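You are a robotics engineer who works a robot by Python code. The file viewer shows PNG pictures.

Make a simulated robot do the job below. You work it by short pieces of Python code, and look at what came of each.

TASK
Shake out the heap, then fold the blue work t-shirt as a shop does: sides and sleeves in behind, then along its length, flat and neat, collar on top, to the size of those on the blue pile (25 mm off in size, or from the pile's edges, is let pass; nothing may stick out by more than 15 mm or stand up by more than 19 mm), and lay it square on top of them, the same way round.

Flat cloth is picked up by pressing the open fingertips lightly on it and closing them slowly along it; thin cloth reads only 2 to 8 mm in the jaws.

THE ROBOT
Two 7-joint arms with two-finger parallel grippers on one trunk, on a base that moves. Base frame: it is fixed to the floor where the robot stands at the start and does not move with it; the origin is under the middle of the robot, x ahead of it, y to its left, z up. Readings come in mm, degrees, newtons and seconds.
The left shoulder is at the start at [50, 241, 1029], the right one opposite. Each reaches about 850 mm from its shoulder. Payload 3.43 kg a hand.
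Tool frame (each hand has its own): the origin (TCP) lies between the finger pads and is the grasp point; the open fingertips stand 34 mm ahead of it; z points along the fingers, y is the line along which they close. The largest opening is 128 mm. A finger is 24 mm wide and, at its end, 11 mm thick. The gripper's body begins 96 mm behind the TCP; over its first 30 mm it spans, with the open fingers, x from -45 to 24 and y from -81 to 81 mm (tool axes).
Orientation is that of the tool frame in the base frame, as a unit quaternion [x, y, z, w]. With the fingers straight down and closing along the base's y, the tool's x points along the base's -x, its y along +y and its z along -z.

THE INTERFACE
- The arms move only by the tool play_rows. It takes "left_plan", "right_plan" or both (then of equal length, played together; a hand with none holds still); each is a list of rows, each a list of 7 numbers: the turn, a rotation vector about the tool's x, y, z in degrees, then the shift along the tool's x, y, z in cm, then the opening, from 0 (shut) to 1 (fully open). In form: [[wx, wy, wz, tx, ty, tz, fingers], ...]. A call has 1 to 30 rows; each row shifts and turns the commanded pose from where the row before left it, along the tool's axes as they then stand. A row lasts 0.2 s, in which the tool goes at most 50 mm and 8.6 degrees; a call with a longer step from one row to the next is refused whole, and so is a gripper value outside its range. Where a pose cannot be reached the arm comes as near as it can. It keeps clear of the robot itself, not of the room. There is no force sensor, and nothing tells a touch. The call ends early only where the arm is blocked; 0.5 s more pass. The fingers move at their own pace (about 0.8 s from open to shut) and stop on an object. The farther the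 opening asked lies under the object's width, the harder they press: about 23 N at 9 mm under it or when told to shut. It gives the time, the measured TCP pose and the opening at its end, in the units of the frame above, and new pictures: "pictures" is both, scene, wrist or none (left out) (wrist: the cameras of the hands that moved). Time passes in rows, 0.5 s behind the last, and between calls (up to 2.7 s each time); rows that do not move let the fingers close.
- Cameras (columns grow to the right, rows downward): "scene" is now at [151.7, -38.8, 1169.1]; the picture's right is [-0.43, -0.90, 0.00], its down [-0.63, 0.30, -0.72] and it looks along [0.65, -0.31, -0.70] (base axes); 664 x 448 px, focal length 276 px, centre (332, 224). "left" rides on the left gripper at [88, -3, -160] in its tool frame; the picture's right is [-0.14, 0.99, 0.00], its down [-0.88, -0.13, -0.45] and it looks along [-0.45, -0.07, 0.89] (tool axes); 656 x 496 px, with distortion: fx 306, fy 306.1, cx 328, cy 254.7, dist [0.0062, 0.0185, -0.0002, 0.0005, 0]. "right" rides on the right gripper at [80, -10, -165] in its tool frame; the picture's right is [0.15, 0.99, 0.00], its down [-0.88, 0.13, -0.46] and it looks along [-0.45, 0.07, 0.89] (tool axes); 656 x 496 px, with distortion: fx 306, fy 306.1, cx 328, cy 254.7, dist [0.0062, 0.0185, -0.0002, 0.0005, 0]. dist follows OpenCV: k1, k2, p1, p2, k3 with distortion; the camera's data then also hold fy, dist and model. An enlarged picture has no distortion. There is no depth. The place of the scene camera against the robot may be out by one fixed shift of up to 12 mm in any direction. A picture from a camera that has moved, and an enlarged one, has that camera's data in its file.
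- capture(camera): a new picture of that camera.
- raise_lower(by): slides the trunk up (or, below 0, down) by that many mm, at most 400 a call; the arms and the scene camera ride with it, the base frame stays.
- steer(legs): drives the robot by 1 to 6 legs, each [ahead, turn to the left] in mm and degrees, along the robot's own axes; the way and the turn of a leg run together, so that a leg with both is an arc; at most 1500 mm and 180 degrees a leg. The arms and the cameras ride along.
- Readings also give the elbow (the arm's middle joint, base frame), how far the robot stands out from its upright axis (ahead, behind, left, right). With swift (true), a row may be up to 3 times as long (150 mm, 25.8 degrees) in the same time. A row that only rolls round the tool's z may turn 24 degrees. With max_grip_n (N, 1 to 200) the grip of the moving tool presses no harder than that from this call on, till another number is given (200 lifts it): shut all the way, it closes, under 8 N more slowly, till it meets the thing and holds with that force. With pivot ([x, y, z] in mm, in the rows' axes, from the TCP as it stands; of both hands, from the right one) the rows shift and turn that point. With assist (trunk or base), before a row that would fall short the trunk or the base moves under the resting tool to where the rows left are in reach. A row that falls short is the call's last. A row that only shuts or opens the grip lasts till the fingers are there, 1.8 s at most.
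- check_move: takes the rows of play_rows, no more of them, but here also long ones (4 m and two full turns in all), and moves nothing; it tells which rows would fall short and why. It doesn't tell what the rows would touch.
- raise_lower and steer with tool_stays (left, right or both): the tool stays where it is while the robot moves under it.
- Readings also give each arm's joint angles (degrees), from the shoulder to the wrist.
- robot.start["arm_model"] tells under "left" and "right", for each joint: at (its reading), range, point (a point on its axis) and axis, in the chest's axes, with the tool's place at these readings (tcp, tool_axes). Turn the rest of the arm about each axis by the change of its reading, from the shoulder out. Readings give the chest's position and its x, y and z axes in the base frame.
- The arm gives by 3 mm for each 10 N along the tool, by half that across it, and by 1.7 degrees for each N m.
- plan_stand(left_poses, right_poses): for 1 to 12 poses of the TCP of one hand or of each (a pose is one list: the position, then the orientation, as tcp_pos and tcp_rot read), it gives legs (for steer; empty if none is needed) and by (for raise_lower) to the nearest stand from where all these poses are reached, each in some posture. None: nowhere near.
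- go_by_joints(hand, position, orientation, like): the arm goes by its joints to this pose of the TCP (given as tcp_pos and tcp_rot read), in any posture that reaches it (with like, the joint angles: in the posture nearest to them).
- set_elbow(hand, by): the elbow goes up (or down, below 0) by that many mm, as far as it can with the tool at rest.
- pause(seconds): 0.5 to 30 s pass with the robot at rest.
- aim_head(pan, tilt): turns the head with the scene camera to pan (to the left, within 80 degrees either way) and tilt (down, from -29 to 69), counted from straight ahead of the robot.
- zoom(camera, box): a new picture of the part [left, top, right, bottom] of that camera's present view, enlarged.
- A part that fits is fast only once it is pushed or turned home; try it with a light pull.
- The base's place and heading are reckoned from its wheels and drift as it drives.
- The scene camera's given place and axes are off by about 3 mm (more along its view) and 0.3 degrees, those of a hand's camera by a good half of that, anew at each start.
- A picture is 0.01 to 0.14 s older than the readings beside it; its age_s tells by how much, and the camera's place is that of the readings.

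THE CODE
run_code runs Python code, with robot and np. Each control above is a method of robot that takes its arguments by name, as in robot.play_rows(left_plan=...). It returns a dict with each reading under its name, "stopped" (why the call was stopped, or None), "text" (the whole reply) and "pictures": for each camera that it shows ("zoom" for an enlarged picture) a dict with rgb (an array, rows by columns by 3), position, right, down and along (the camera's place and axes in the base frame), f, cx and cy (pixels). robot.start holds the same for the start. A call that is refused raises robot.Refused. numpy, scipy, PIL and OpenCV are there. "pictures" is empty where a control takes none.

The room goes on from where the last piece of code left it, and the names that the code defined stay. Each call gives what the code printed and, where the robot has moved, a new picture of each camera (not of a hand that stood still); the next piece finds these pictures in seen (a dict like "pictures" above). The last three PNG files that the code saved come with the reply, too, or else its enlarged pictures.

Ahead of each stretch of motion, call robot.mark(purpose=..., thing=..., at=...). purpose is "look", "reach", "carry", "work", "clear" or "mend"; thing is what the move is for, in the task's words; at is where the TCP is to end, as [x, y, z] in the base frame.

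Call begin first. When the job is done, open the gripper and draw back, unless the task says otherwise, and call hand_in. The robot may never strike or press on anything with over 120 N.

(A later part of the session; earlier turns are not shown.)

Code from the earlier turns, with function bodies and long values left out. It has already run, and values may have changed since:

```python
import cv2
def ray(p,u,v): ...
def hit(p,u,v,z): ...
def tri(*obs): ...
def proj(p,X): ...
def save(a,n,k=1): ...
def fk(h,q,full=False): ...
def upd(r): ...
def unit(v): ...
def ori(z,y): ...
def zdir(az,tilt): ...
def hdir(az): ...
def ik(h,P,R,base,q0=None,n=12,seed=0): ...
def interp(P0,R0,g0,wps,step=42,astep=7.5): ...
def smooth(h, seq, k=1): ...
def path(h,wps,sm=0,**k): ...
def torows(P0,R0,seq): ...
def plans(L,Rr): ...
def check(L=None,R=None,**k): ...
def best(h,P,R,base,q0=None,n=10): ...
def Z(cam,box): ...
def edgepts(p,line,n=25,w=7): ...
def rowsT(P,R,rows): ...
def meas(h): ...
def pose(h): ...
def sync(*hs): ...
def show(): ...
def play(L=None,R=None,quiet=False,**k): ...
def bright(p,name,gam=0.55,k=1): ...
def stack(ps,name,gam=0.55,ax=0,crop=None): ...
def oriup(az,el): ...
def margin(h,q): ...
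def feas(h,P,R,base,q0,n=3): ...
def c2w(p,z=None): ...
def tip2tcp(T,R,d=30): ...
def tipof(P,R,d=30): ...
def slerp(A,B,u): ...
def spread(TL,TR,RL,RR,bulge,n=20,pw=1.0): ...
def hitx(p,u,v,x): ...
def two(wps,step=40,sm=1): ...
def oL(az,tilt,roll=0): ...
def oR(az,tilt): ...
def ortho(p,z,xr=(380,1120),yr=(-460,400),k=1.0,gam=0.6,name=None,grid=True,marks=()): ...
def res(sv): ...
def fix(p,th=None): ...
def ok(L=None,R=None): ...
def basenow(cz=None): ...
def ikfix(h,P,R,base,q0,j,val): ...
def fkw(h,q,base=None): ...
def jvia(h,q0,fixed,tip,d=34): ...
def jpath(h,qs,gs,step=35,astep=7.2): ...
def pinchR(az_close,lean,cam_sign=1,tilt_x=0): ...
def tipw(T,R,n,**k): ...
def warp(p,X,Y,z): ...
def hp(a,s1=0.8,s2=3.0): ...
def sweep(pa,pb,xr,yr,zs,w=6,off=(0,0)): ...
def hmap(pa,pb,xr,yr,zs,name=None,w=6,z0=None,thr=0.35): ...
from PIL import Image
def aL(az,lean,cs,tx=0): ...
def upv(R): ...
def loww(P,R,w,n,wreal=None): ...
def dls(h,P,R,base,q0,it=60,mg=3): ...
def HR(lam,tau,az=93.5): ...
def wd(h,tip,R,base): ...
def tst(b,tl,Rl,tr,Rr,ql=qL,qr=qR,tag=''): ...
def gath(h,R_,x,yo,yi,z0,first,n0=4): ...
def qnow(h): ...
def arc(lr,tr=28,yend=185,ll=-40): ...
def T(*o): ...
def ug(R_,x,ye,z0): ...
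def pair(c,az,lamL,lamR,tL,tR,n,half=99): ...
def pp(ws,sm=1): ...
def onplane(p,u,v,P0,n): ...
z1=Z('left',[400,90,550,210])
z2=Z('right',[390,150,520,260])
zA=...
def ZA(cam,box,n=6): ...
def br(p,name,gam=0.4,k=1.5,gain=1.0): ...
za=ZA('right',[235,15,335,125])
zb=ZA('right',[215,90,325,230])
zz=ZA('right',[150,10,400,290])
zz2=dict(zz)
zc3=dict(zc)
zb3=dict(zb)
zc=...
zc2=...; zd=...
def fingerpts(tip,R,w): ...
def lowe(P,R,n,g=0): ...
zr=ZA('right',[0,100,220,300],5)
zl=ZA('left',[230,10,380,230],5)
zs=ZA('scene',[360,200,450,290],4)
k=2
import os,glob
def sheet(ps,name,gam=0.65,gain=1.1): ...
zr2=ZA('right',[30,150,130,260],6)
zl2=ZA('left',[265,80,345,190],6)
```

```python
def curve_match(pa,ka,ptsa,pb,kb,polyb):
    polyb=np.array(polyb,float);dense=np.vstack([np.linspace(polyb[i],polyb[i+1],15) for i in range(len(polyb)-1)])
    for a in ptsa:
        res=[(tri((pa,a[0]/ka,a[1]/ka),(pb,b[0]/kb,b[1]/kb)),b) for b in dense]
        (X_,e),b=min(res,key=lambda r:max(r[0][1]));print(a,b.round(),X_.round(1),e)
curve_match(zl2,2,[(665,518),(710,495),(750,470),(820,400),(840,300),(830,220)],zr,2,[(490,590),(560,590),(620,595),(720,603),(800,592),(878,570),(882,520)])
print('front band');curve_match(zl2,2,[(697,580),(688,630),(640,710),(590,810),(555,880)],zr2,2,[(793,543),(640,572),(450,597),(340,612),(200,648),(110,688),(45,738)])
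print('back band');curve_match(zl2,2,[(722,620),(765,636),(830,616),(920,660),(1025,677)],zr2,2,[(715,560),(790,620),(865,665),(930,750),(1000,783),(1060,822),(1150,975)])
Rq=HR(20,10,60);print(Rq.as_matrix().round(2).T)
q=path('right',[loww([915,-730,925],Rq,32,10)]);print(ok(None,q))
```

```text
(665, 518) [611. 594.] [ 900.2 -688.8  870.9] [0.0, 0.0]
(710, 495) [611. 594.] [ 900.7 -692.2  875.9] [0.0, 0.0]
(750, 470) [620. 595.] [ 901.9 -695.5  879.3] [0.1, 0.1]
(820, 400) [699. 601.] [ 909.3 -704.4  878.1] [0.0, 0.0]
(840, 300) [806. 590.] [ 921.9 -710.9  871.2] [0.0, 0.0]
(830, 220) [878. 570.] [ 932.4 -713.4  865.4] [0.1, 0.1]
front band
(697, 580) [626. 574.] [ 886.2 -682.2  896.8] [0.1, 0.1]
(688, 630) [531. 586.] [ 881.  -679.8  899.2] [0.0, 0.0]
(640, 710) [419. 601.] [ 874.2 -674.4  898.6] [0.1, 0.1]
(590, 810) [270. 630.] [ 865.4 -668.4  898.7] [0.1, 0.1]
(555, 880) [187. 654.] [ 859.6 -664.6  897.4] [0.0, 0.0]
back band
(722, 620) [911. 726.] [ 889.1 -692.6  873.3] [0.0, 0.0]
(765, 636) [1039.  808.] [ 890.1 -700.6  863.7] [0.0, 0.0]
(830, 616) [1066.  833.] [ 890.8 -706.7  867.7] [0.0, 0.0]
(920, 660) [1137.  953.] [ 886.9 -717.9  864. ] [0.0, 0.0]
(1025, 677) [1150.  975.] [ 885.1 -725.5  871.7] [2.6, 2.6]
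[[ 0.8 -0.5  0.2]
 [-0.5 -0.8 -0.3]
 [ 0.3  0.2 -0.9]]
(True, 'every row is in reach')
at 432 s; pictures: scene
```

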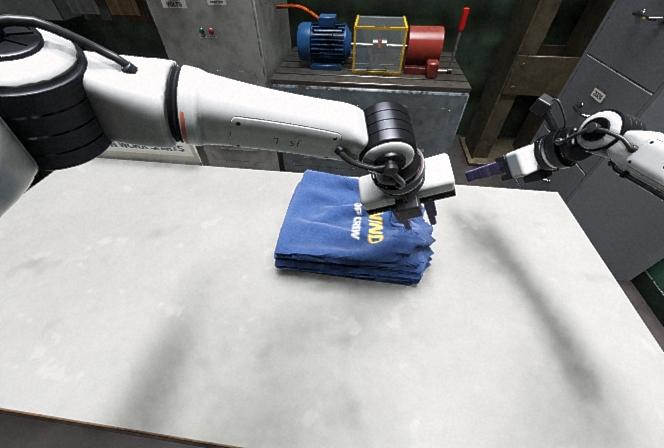

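```python
Rq=HR(34,10,62)
qR=path('right',[loww([925,-790,925],HR(32,18,80),30,4),loww([903,-720,876],Rq,30,5)])
qL=path('left',[tipw([800,-590,975],HR(-24,22,90),4)])
print(ok(qL,qR))
if ok(qL,qR)[0]:
    robot.mark(purpose='mend',thing='far shoulder of the t-shirt',at=[float(v) for v in qR[-1][0]])
    play(qL,qR)
    zr=ZA('right',[190,90,450,300],4);zl=ZA('left',[300,0,520,200],4)
    br(zr,'r.png',0.6,2,1.15);br(zl,'l.png',0.85,2,1.0)
```

```text
(True, 'every row is in reach')
Traceback (most recent call last):
  File "code199", line 7, in <module>
    play(qL,qR)
    ~~~~^^^^^^^
  File "code18", line 20, in play
    r=upd(robot.play_rows(**{a:b[i:i+c] for a,b in d.items()},**k))
          ~~~~~~~~~~~~~~~^^^^^^^^^^^^^^^^^^^^^^^^^^^^^^^^^^^^^^^^^
Refused: row 1 steps farther than a row can; nothing moved
at 432 s; pictures: scene
```

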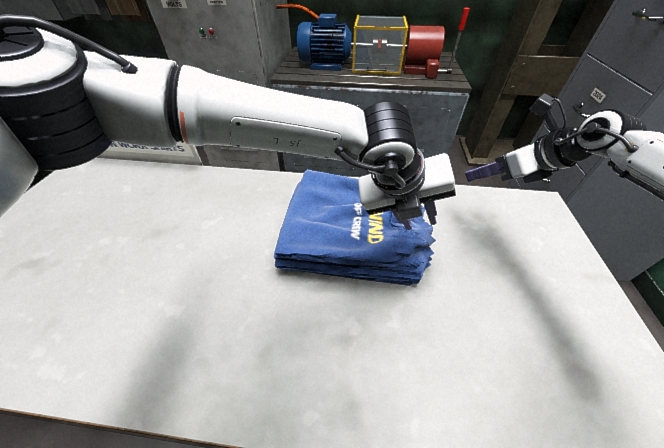

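```python
print(np.degrees((pose('right')[1].inv()*HR(32,18,80)).magnitude()),np.degrees((Rq.inv()*HR(32,18,80)).magnitude()))
qR=path('right',[loww([925,-790,925],HR(32,18,80),30,7),loww([903,-720,876],Rq,30,5)])
print(ok(qL,qR))
if ok(qL,qR)[0]:
    play(qL,qR)
    zr=ZA('right',[190,90,450,300],4);zl=ZA('left',[300,0,520,200],4)
    br(zr,'r.png',0.6,2,1.15);br(zl,'l.png',0.85,2,1.0)
```

```text
54.09898829748401 15.32077923860448
(True, 'every row is in reach')
left rows 12 err [-0.3  0.2 -0.4] deg 0.2
right rows 12 err [-0.3 -0.1  0.2] deg 0.2
left [ 787.  -577.  1003.4] z [0.38, -0.38, -0.85] y [0.0, -0.91, 0.41] w 34.0 q [102.2, 21.2, -108.0, 95.2, -96.6, 47.2, 82.4] elb [576.0, -223.0, 1274.0]
right [ 894.5 -722.9  912.3] z [0.41, 0.4, -0.82] y [-0.39, -0.73, -0.56] w 29.9 q [73.8, 40.0, -84.4, 76.0, -95.9, 47.2, 66.8] elb [551.0, -985.0, 1149.0]
t 435.0 base [246.6, -566.1, 1.7] chest [246.4, -569.3, 1217.0] head [5.0, 47.0]
at 435 s; pictures: scene, right, left, r.png, l.png
```

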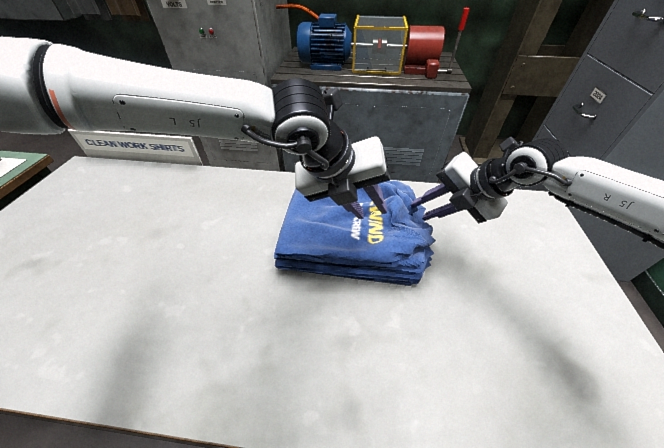

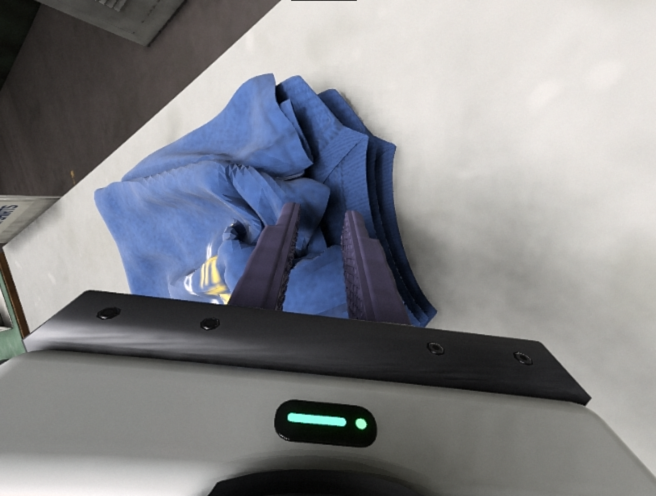

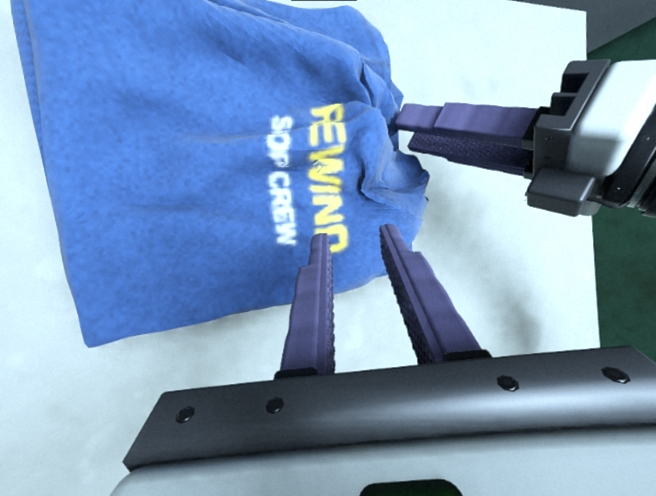

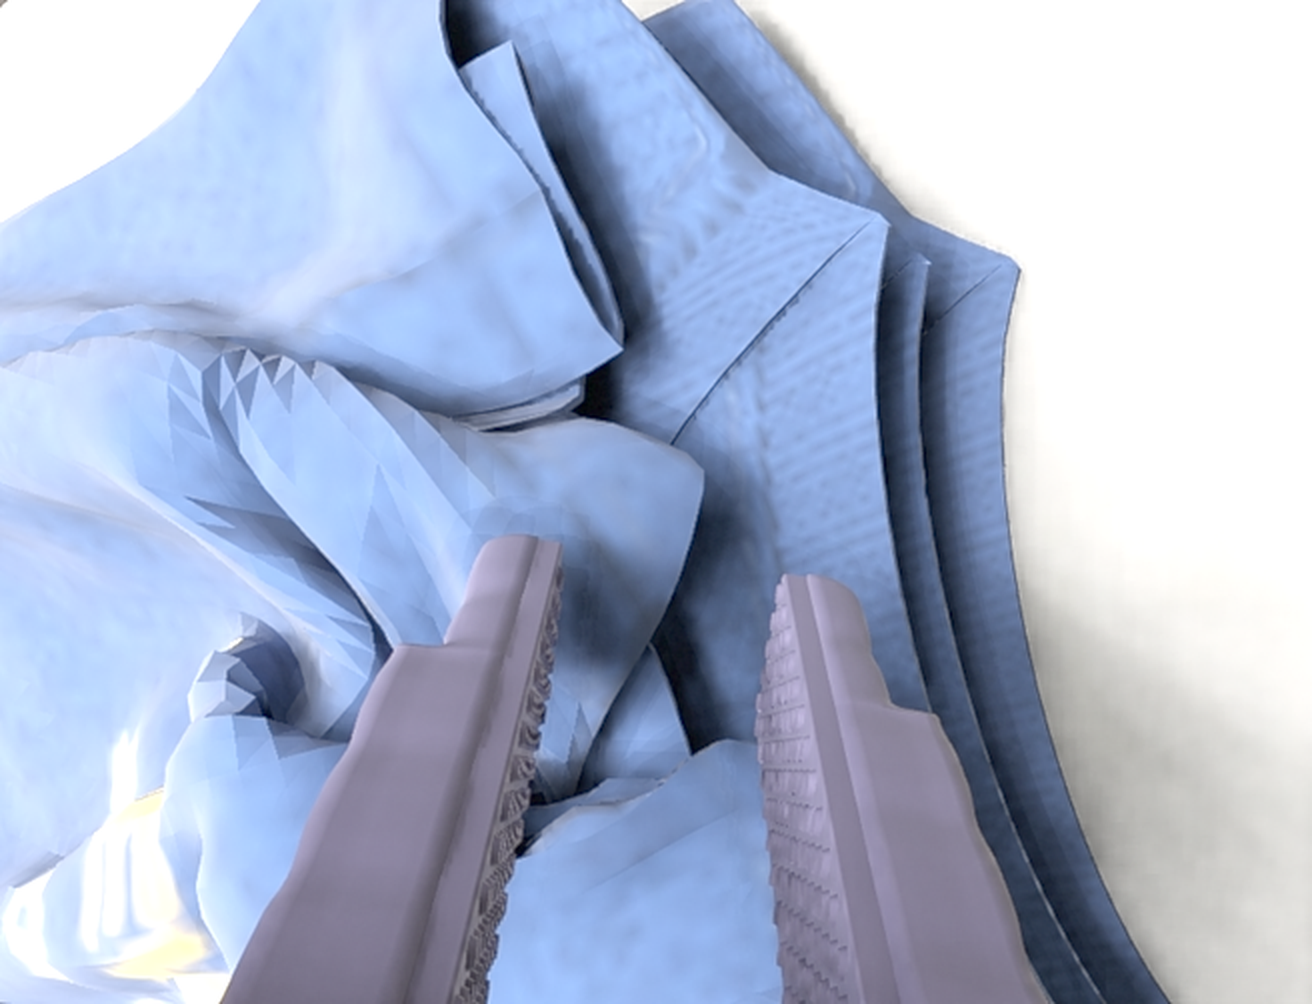

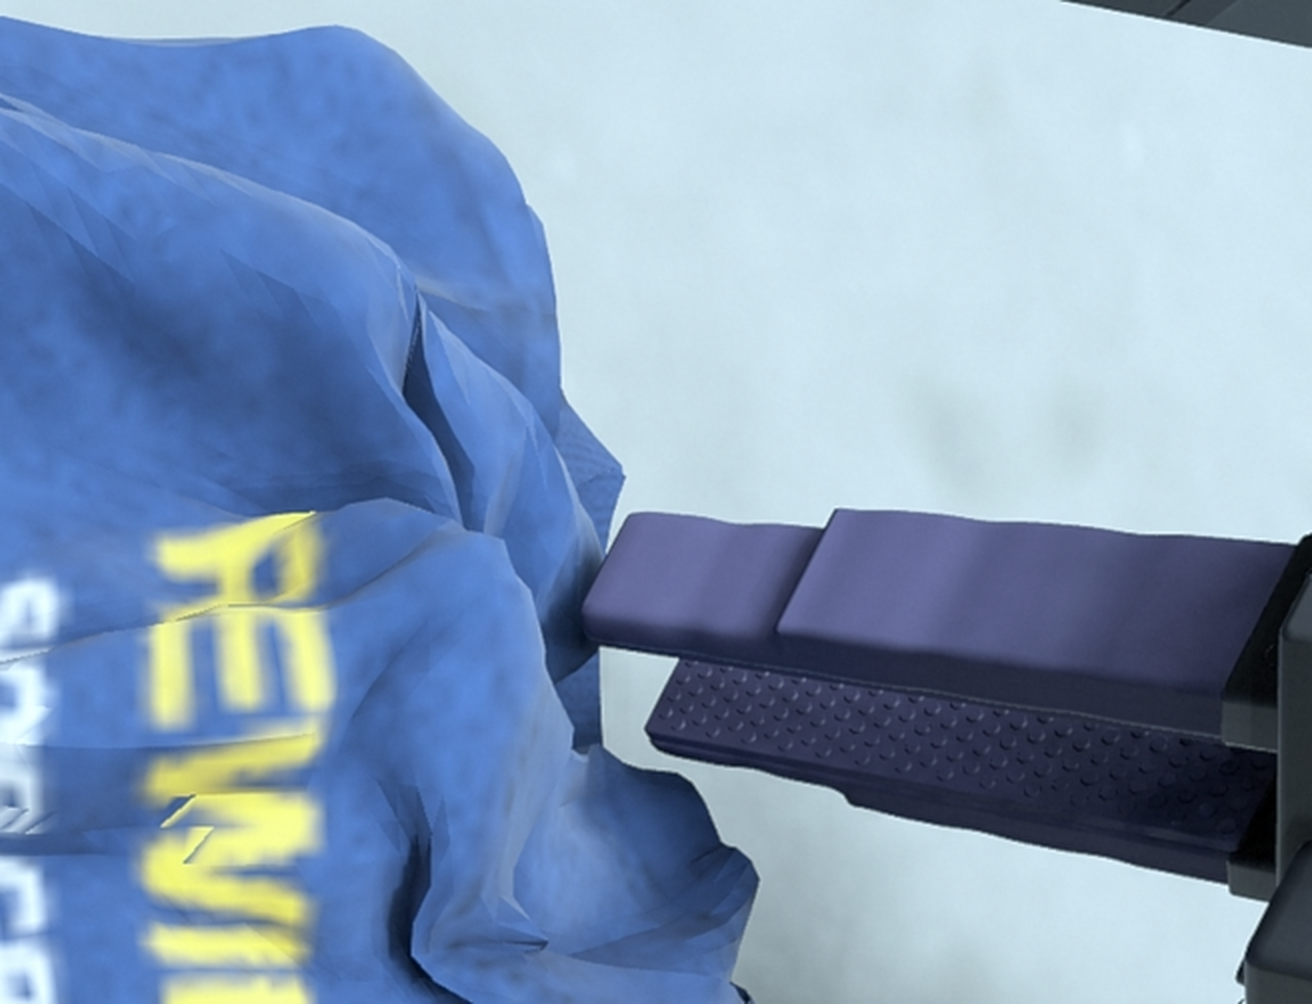

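```python
qR=path('right',[loww([907,-709,867.5],Rq,30,2),loww([911,-696,867],Rq,28,2),loww([912,-695,868],Rq,0,4,2),loww([912,-695,868],Rq,0,2,2)])
print(ok(None,qR))
play(None,qR)
zr=ZA('right',[190,90,450,300],4);zl=ZA('left',[300,0,520,200],4)
br(zr,'r.png',0.6,1.5,1.15);br(zl,'l.png',0.85,1.5,1.0)
```

```text
(True, 'every row is in reach')
right rows 10 err [-0.3 -0.4  0.5] deg 0.2
left [ 786.9 -576.8 1003.4] z [0.38, -0.38, -0.85] y [0.0, -0.91, 0.41] w 34.0 q [102.2, 21.3, -108.0, 95.2, -96.6, 47.2, 82.4] elb [576.0, -223.0, 1274.0]
right [ 898.1 -708.4  896.8] z [0.41, 0.41, -0.82] y [-0.39, -0.73, -0.56] w 3.2 q [72.4, 37.3, -84.7, 73.5, -96.9, 45.8, 66.9] elb [557.0, -973.0, 1141.0]
t 437.3 base [246.5, -566.1, 1.7] chest [246.3, -569.3, 1217.0] head [5.0, 47.0]
at 437 s; pictures: scene, right, r.png, l.png
```

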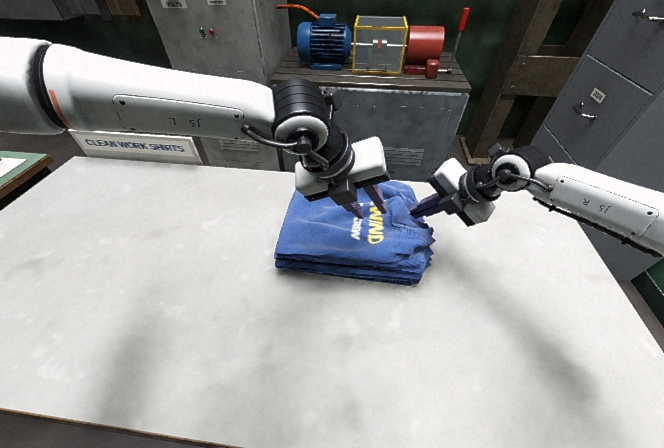

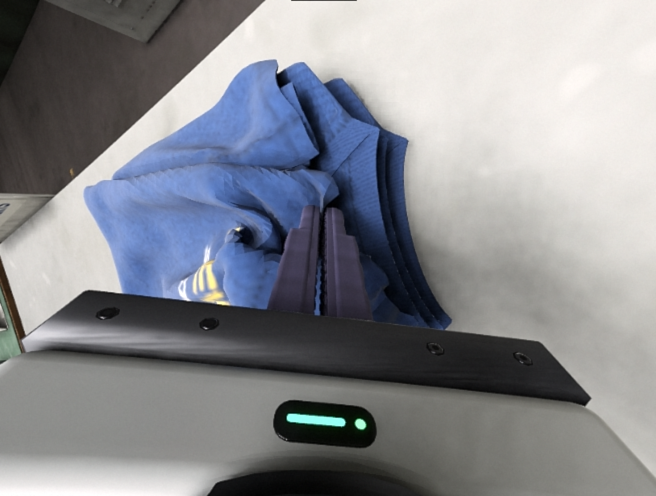

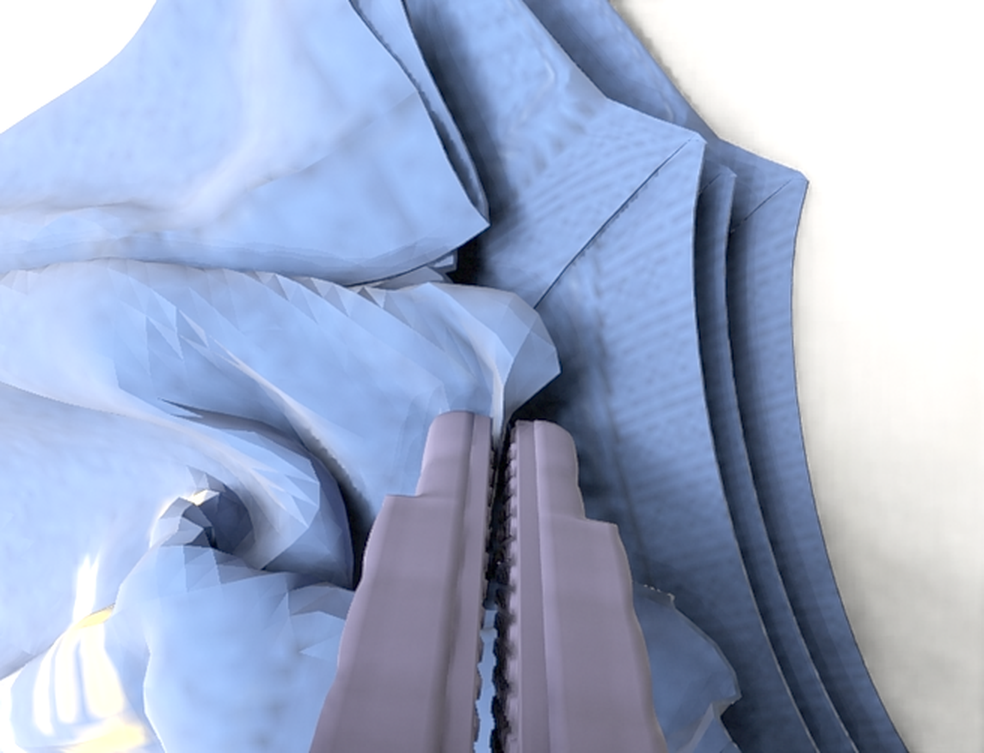

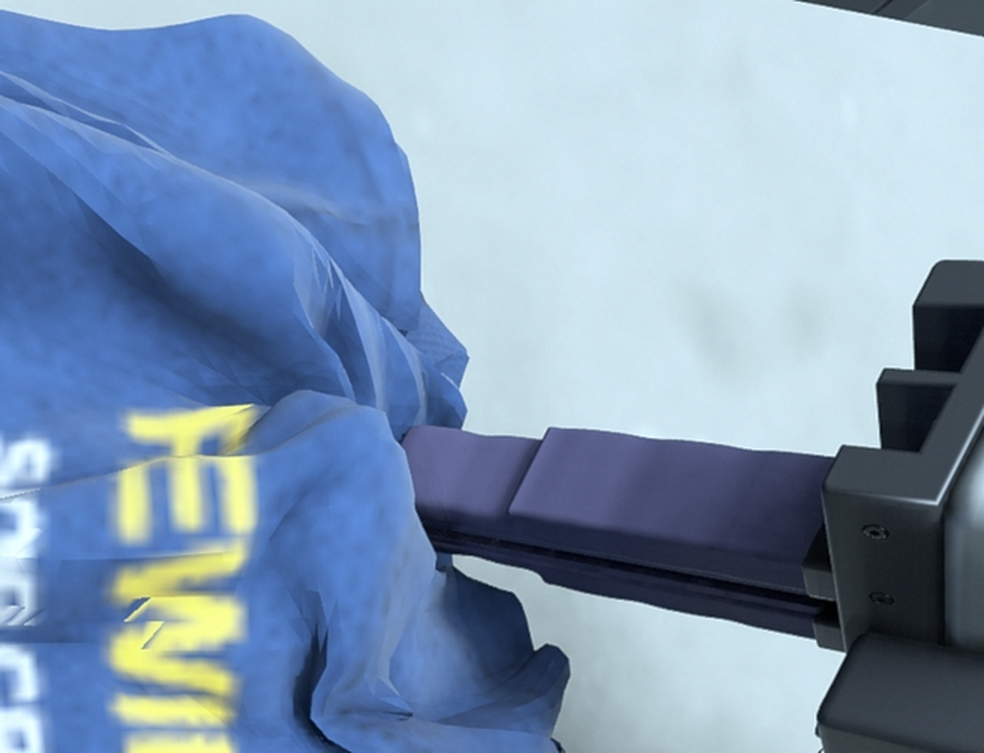

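```python
qR=path('right',[tipw([925,-699,898],HR(34,14,68),3),tipw([970,-706,910],HR(34,24,84),5)])
print(ok(None,qR))
robot.mark(purpose='mend',thing='far shoulder of the t-shirt',at=[float(v) for v in qR[-1][0]])
play(None,qR)
pr=robot.capture(camera='right')['pictures']['right'];zl=ZA('left',[200,0,480,260],4)
bright(pr,'r.png',0.65,2);br(zl,'l.png',0.85,2,1.0)
zs=ZA('scene',[350,165,450,250],4);br(zs,'s.png',0.7,1.5,1.0)
```

```text
(True, 'every row is in reach')
right rows 8 err [-1.2 -0.1  0.1] deg 0.3
left [ 787.  -576.9 1003.4] z [0.38, -0.38, -0.85] y [0.0, -0.91, 0.41] w 34.0 q [102.2, 21.2, -108.0, 95.2, -96.6, 47.2, 82.4] elb [576.0, -223.0, 1274.0]
right [ 953.2 -721.9  935.9] z [0.46, 0.46, -0.76] y [-0.09, -0.82, -0.56] w 3.1 q [73.7, 32.7, -78.5, 59.0, -87.2, 46.9, 34.2] elb [571.0, -951.0, 1145.0]
t 439.2 base [246.6, -566.1, 1.7] chest [246.4, -569.3, 1217.0] head [5.0, 47.0]
at 439 s; pictures: scene, right, r.png, l.png, s.png
```

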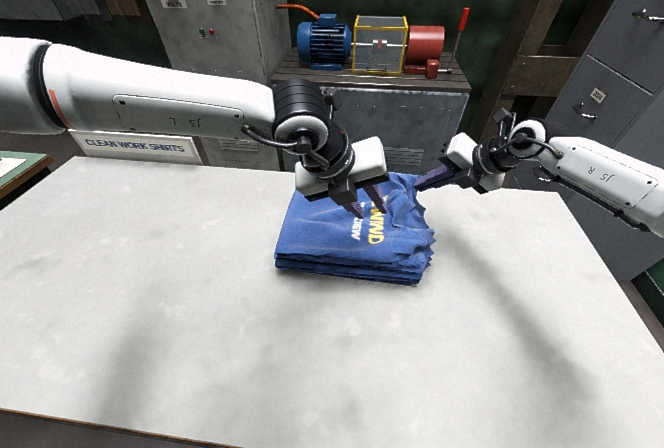

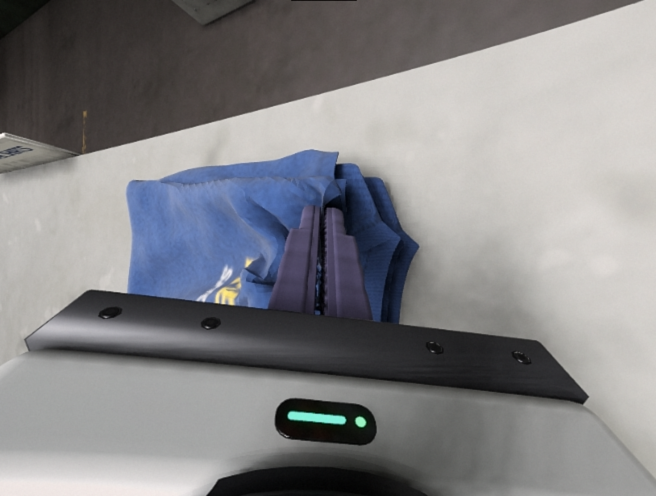

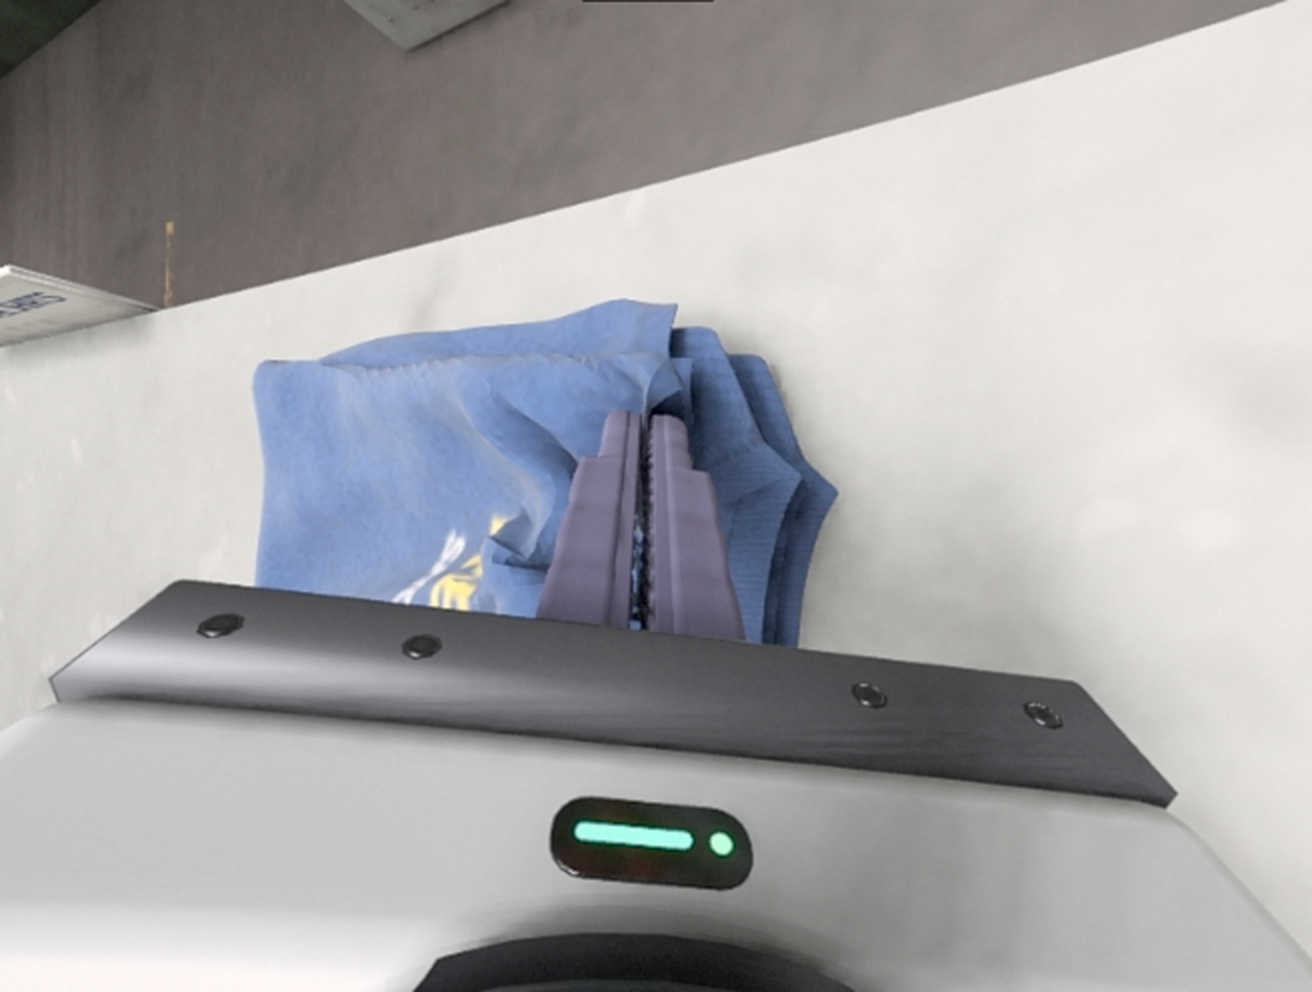

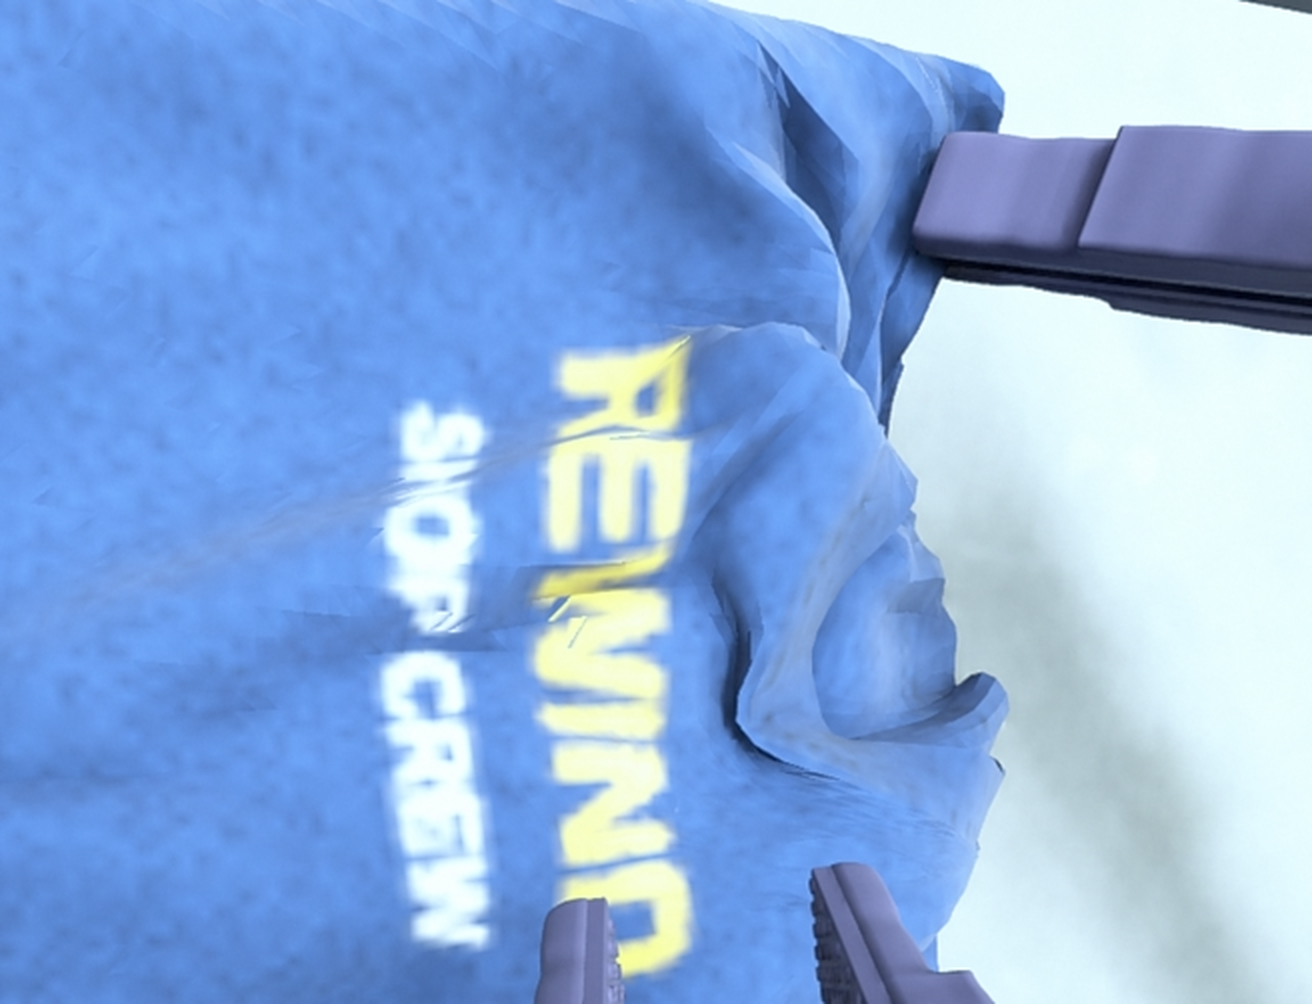

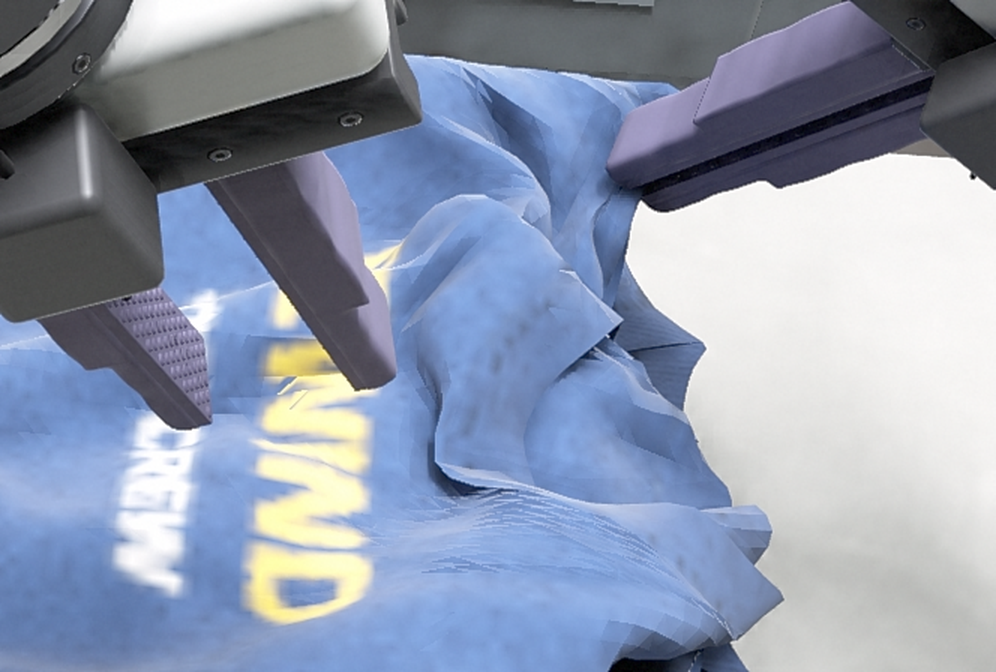

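```python
qR=path('right',[tipw([1012,-722,903],HR(32,33,98),6)])
print(ok(None,qR))
play(None,qR)
pr=robot.capture(camera='right')['pictures']['right'];zl=ZA('left',[200,0,480,260],4)
bright(pr,'r.png',0.65,2);br(zl,'l.png',0.85,2,1.0)
zs=ZA('scene',[350,160,460,260],4);br(zs,'s.png',0.7,1.5,1.0)
```

```text
(True, 'every row is in reach')
right rows 6 err [-0.6  0.4  0.6] deg 0.3
left [ 787.  -576.9 1003.4] z [0.38, -0.38, -0.85] y [0.0, -0.91, 0.41] w 34.0 q [102.2, 21.2, -108.0, 95.2, -96.6, 47.2, 82.4] elb [576.0, -223.0, 1274.0]
right [ 995.2 -739.1  927.8] z [0.48, 0.51, -0.71] y [0.12, -0.84, -0.53] w 3.1 q [72.2, 23.7, -70.6, 36.2, -77.8, 49.1, 1.1] elb [587.0, -907.0, 1134.0]
t 441.0 base [246.5, -566.1, 1.7] chest [246.3, -569.2, 1217.0] head [5.0, 47.0]
at 441 s; pictures: scene, right, r.png, l.png, s.png
```

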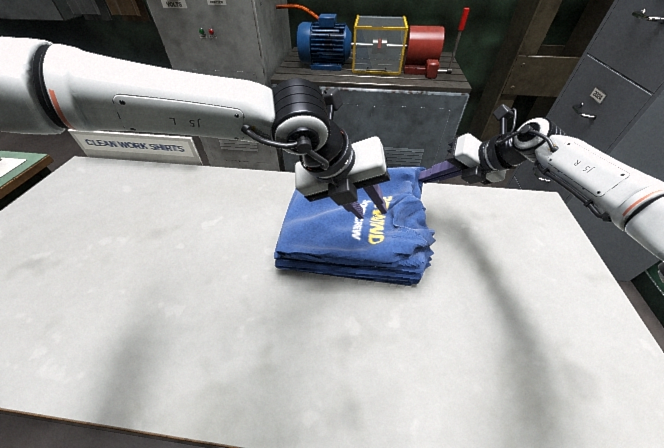

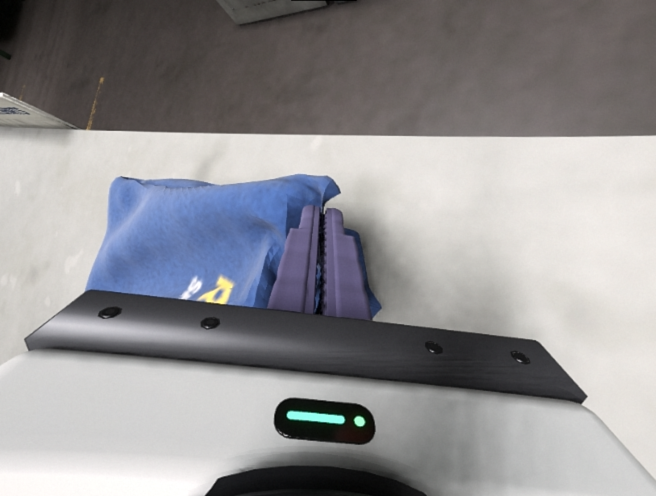

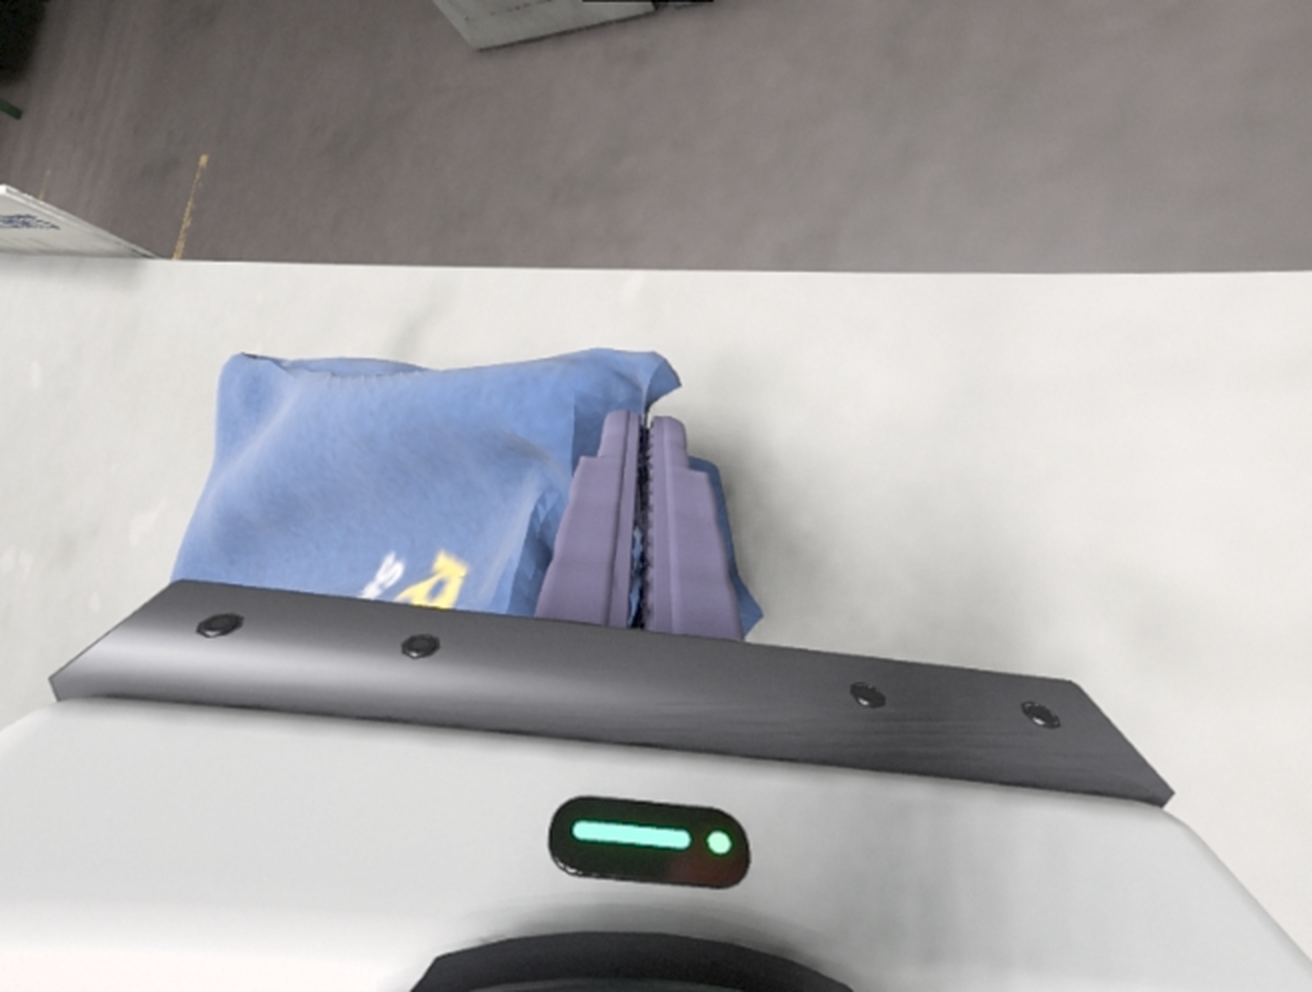

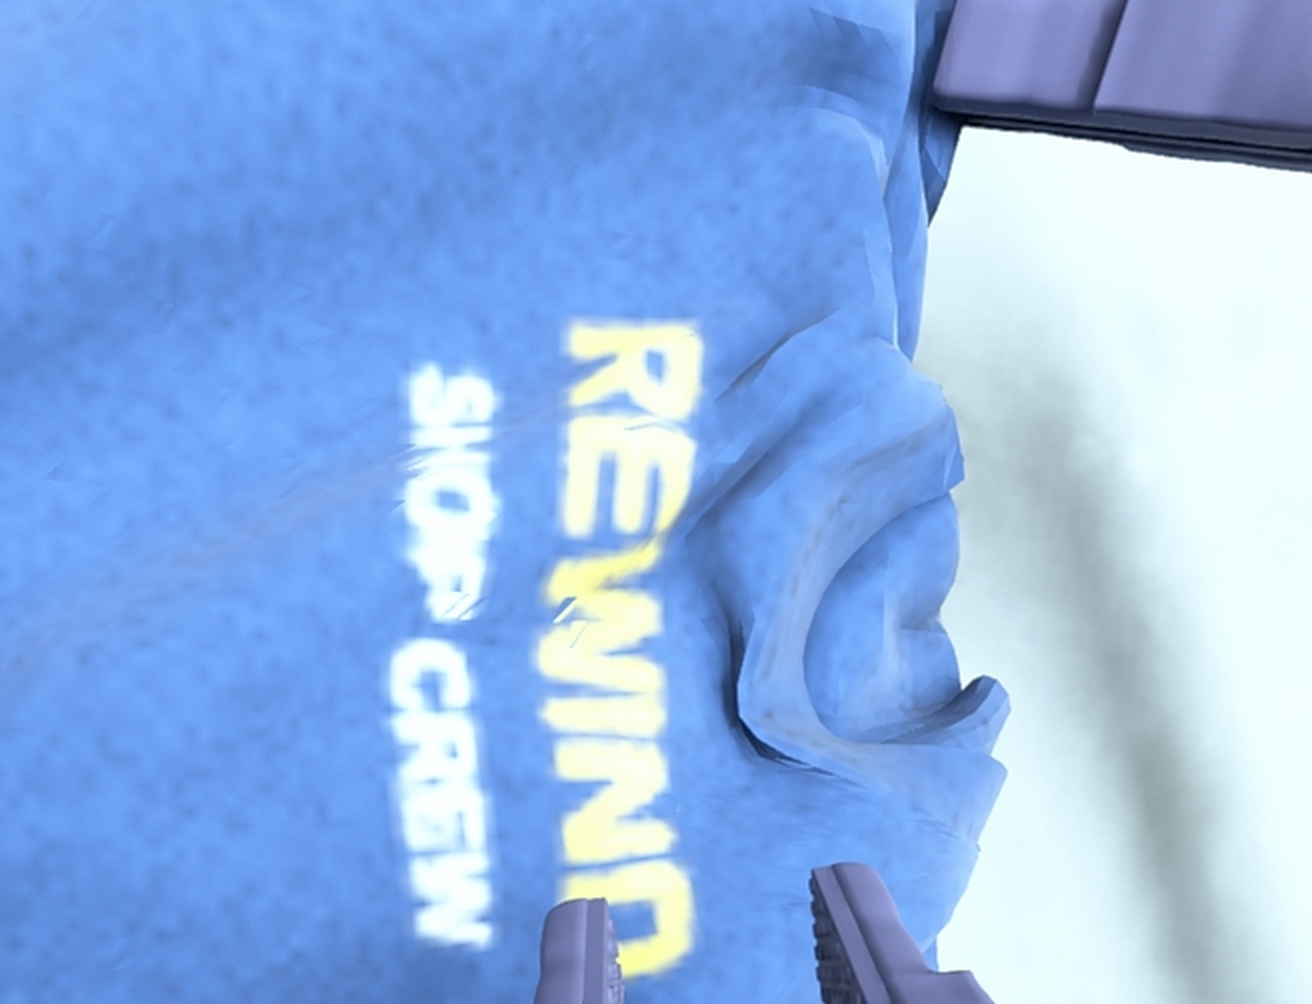

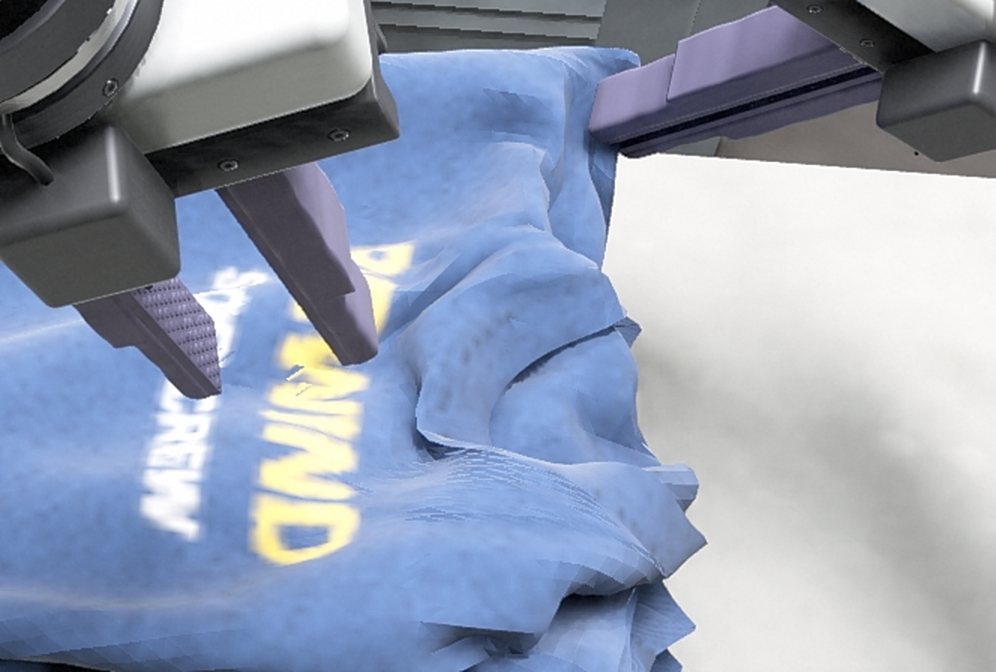

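```python
zr=ZA('right',[250,150,370,250],6);br(zr,'r.png',0.65,2,1.1)
zs=ZA('scene',[385,155,445,205],6);br(zs,'s.png',0.7,1.5,1.0)
for z in (880,895,910):
    print(z,[hit(pr,u/2,v/2,z).round()[:2].tolist() for u,v in [(240,353),(330,360),(400,364),(480,365),(540,358),(600,349),(660,353),(681,383)]])
print(T((pr,2,600,349),(fix(zs),1.5,0,0)) if 0 else '', pr['position'])
pl=robot.capture(camera='left')['pictures']['left'];ortho(pl,888,(720,1080),(-780,-360),2.2,gam=0.8,name='o.png')
```

```text
880 [[1029.0, -411.0], [1032.0, -500.0], [1035.0, -558.0], [1039.0, -612.0], [1045.0, -647.0], [1052.0, -677.0], [1052.0, -706.0], [1041.0, -719.0]]
895 [[1026.0, -442.0], [1029.0, -525.0], [1031.0, -578.0], [1035.0, -629.0], [1041.0, -661.0], [1046.0, -689.0], [1047.0, -716.0], [1037.0, -727.0]]
910 [[1022.0, -473.0], [1025.0, -549.0], [1027.0, -598.0], [1031.0, -645.0], [1036.0, -674.0], [1041.0, -700.0], [1042.0, -725.0], [1032.0, -736.0]]
 [ 980.5 -832.3 1083.9]
at 441 s; pictures: r.png, s.png, o.png
```

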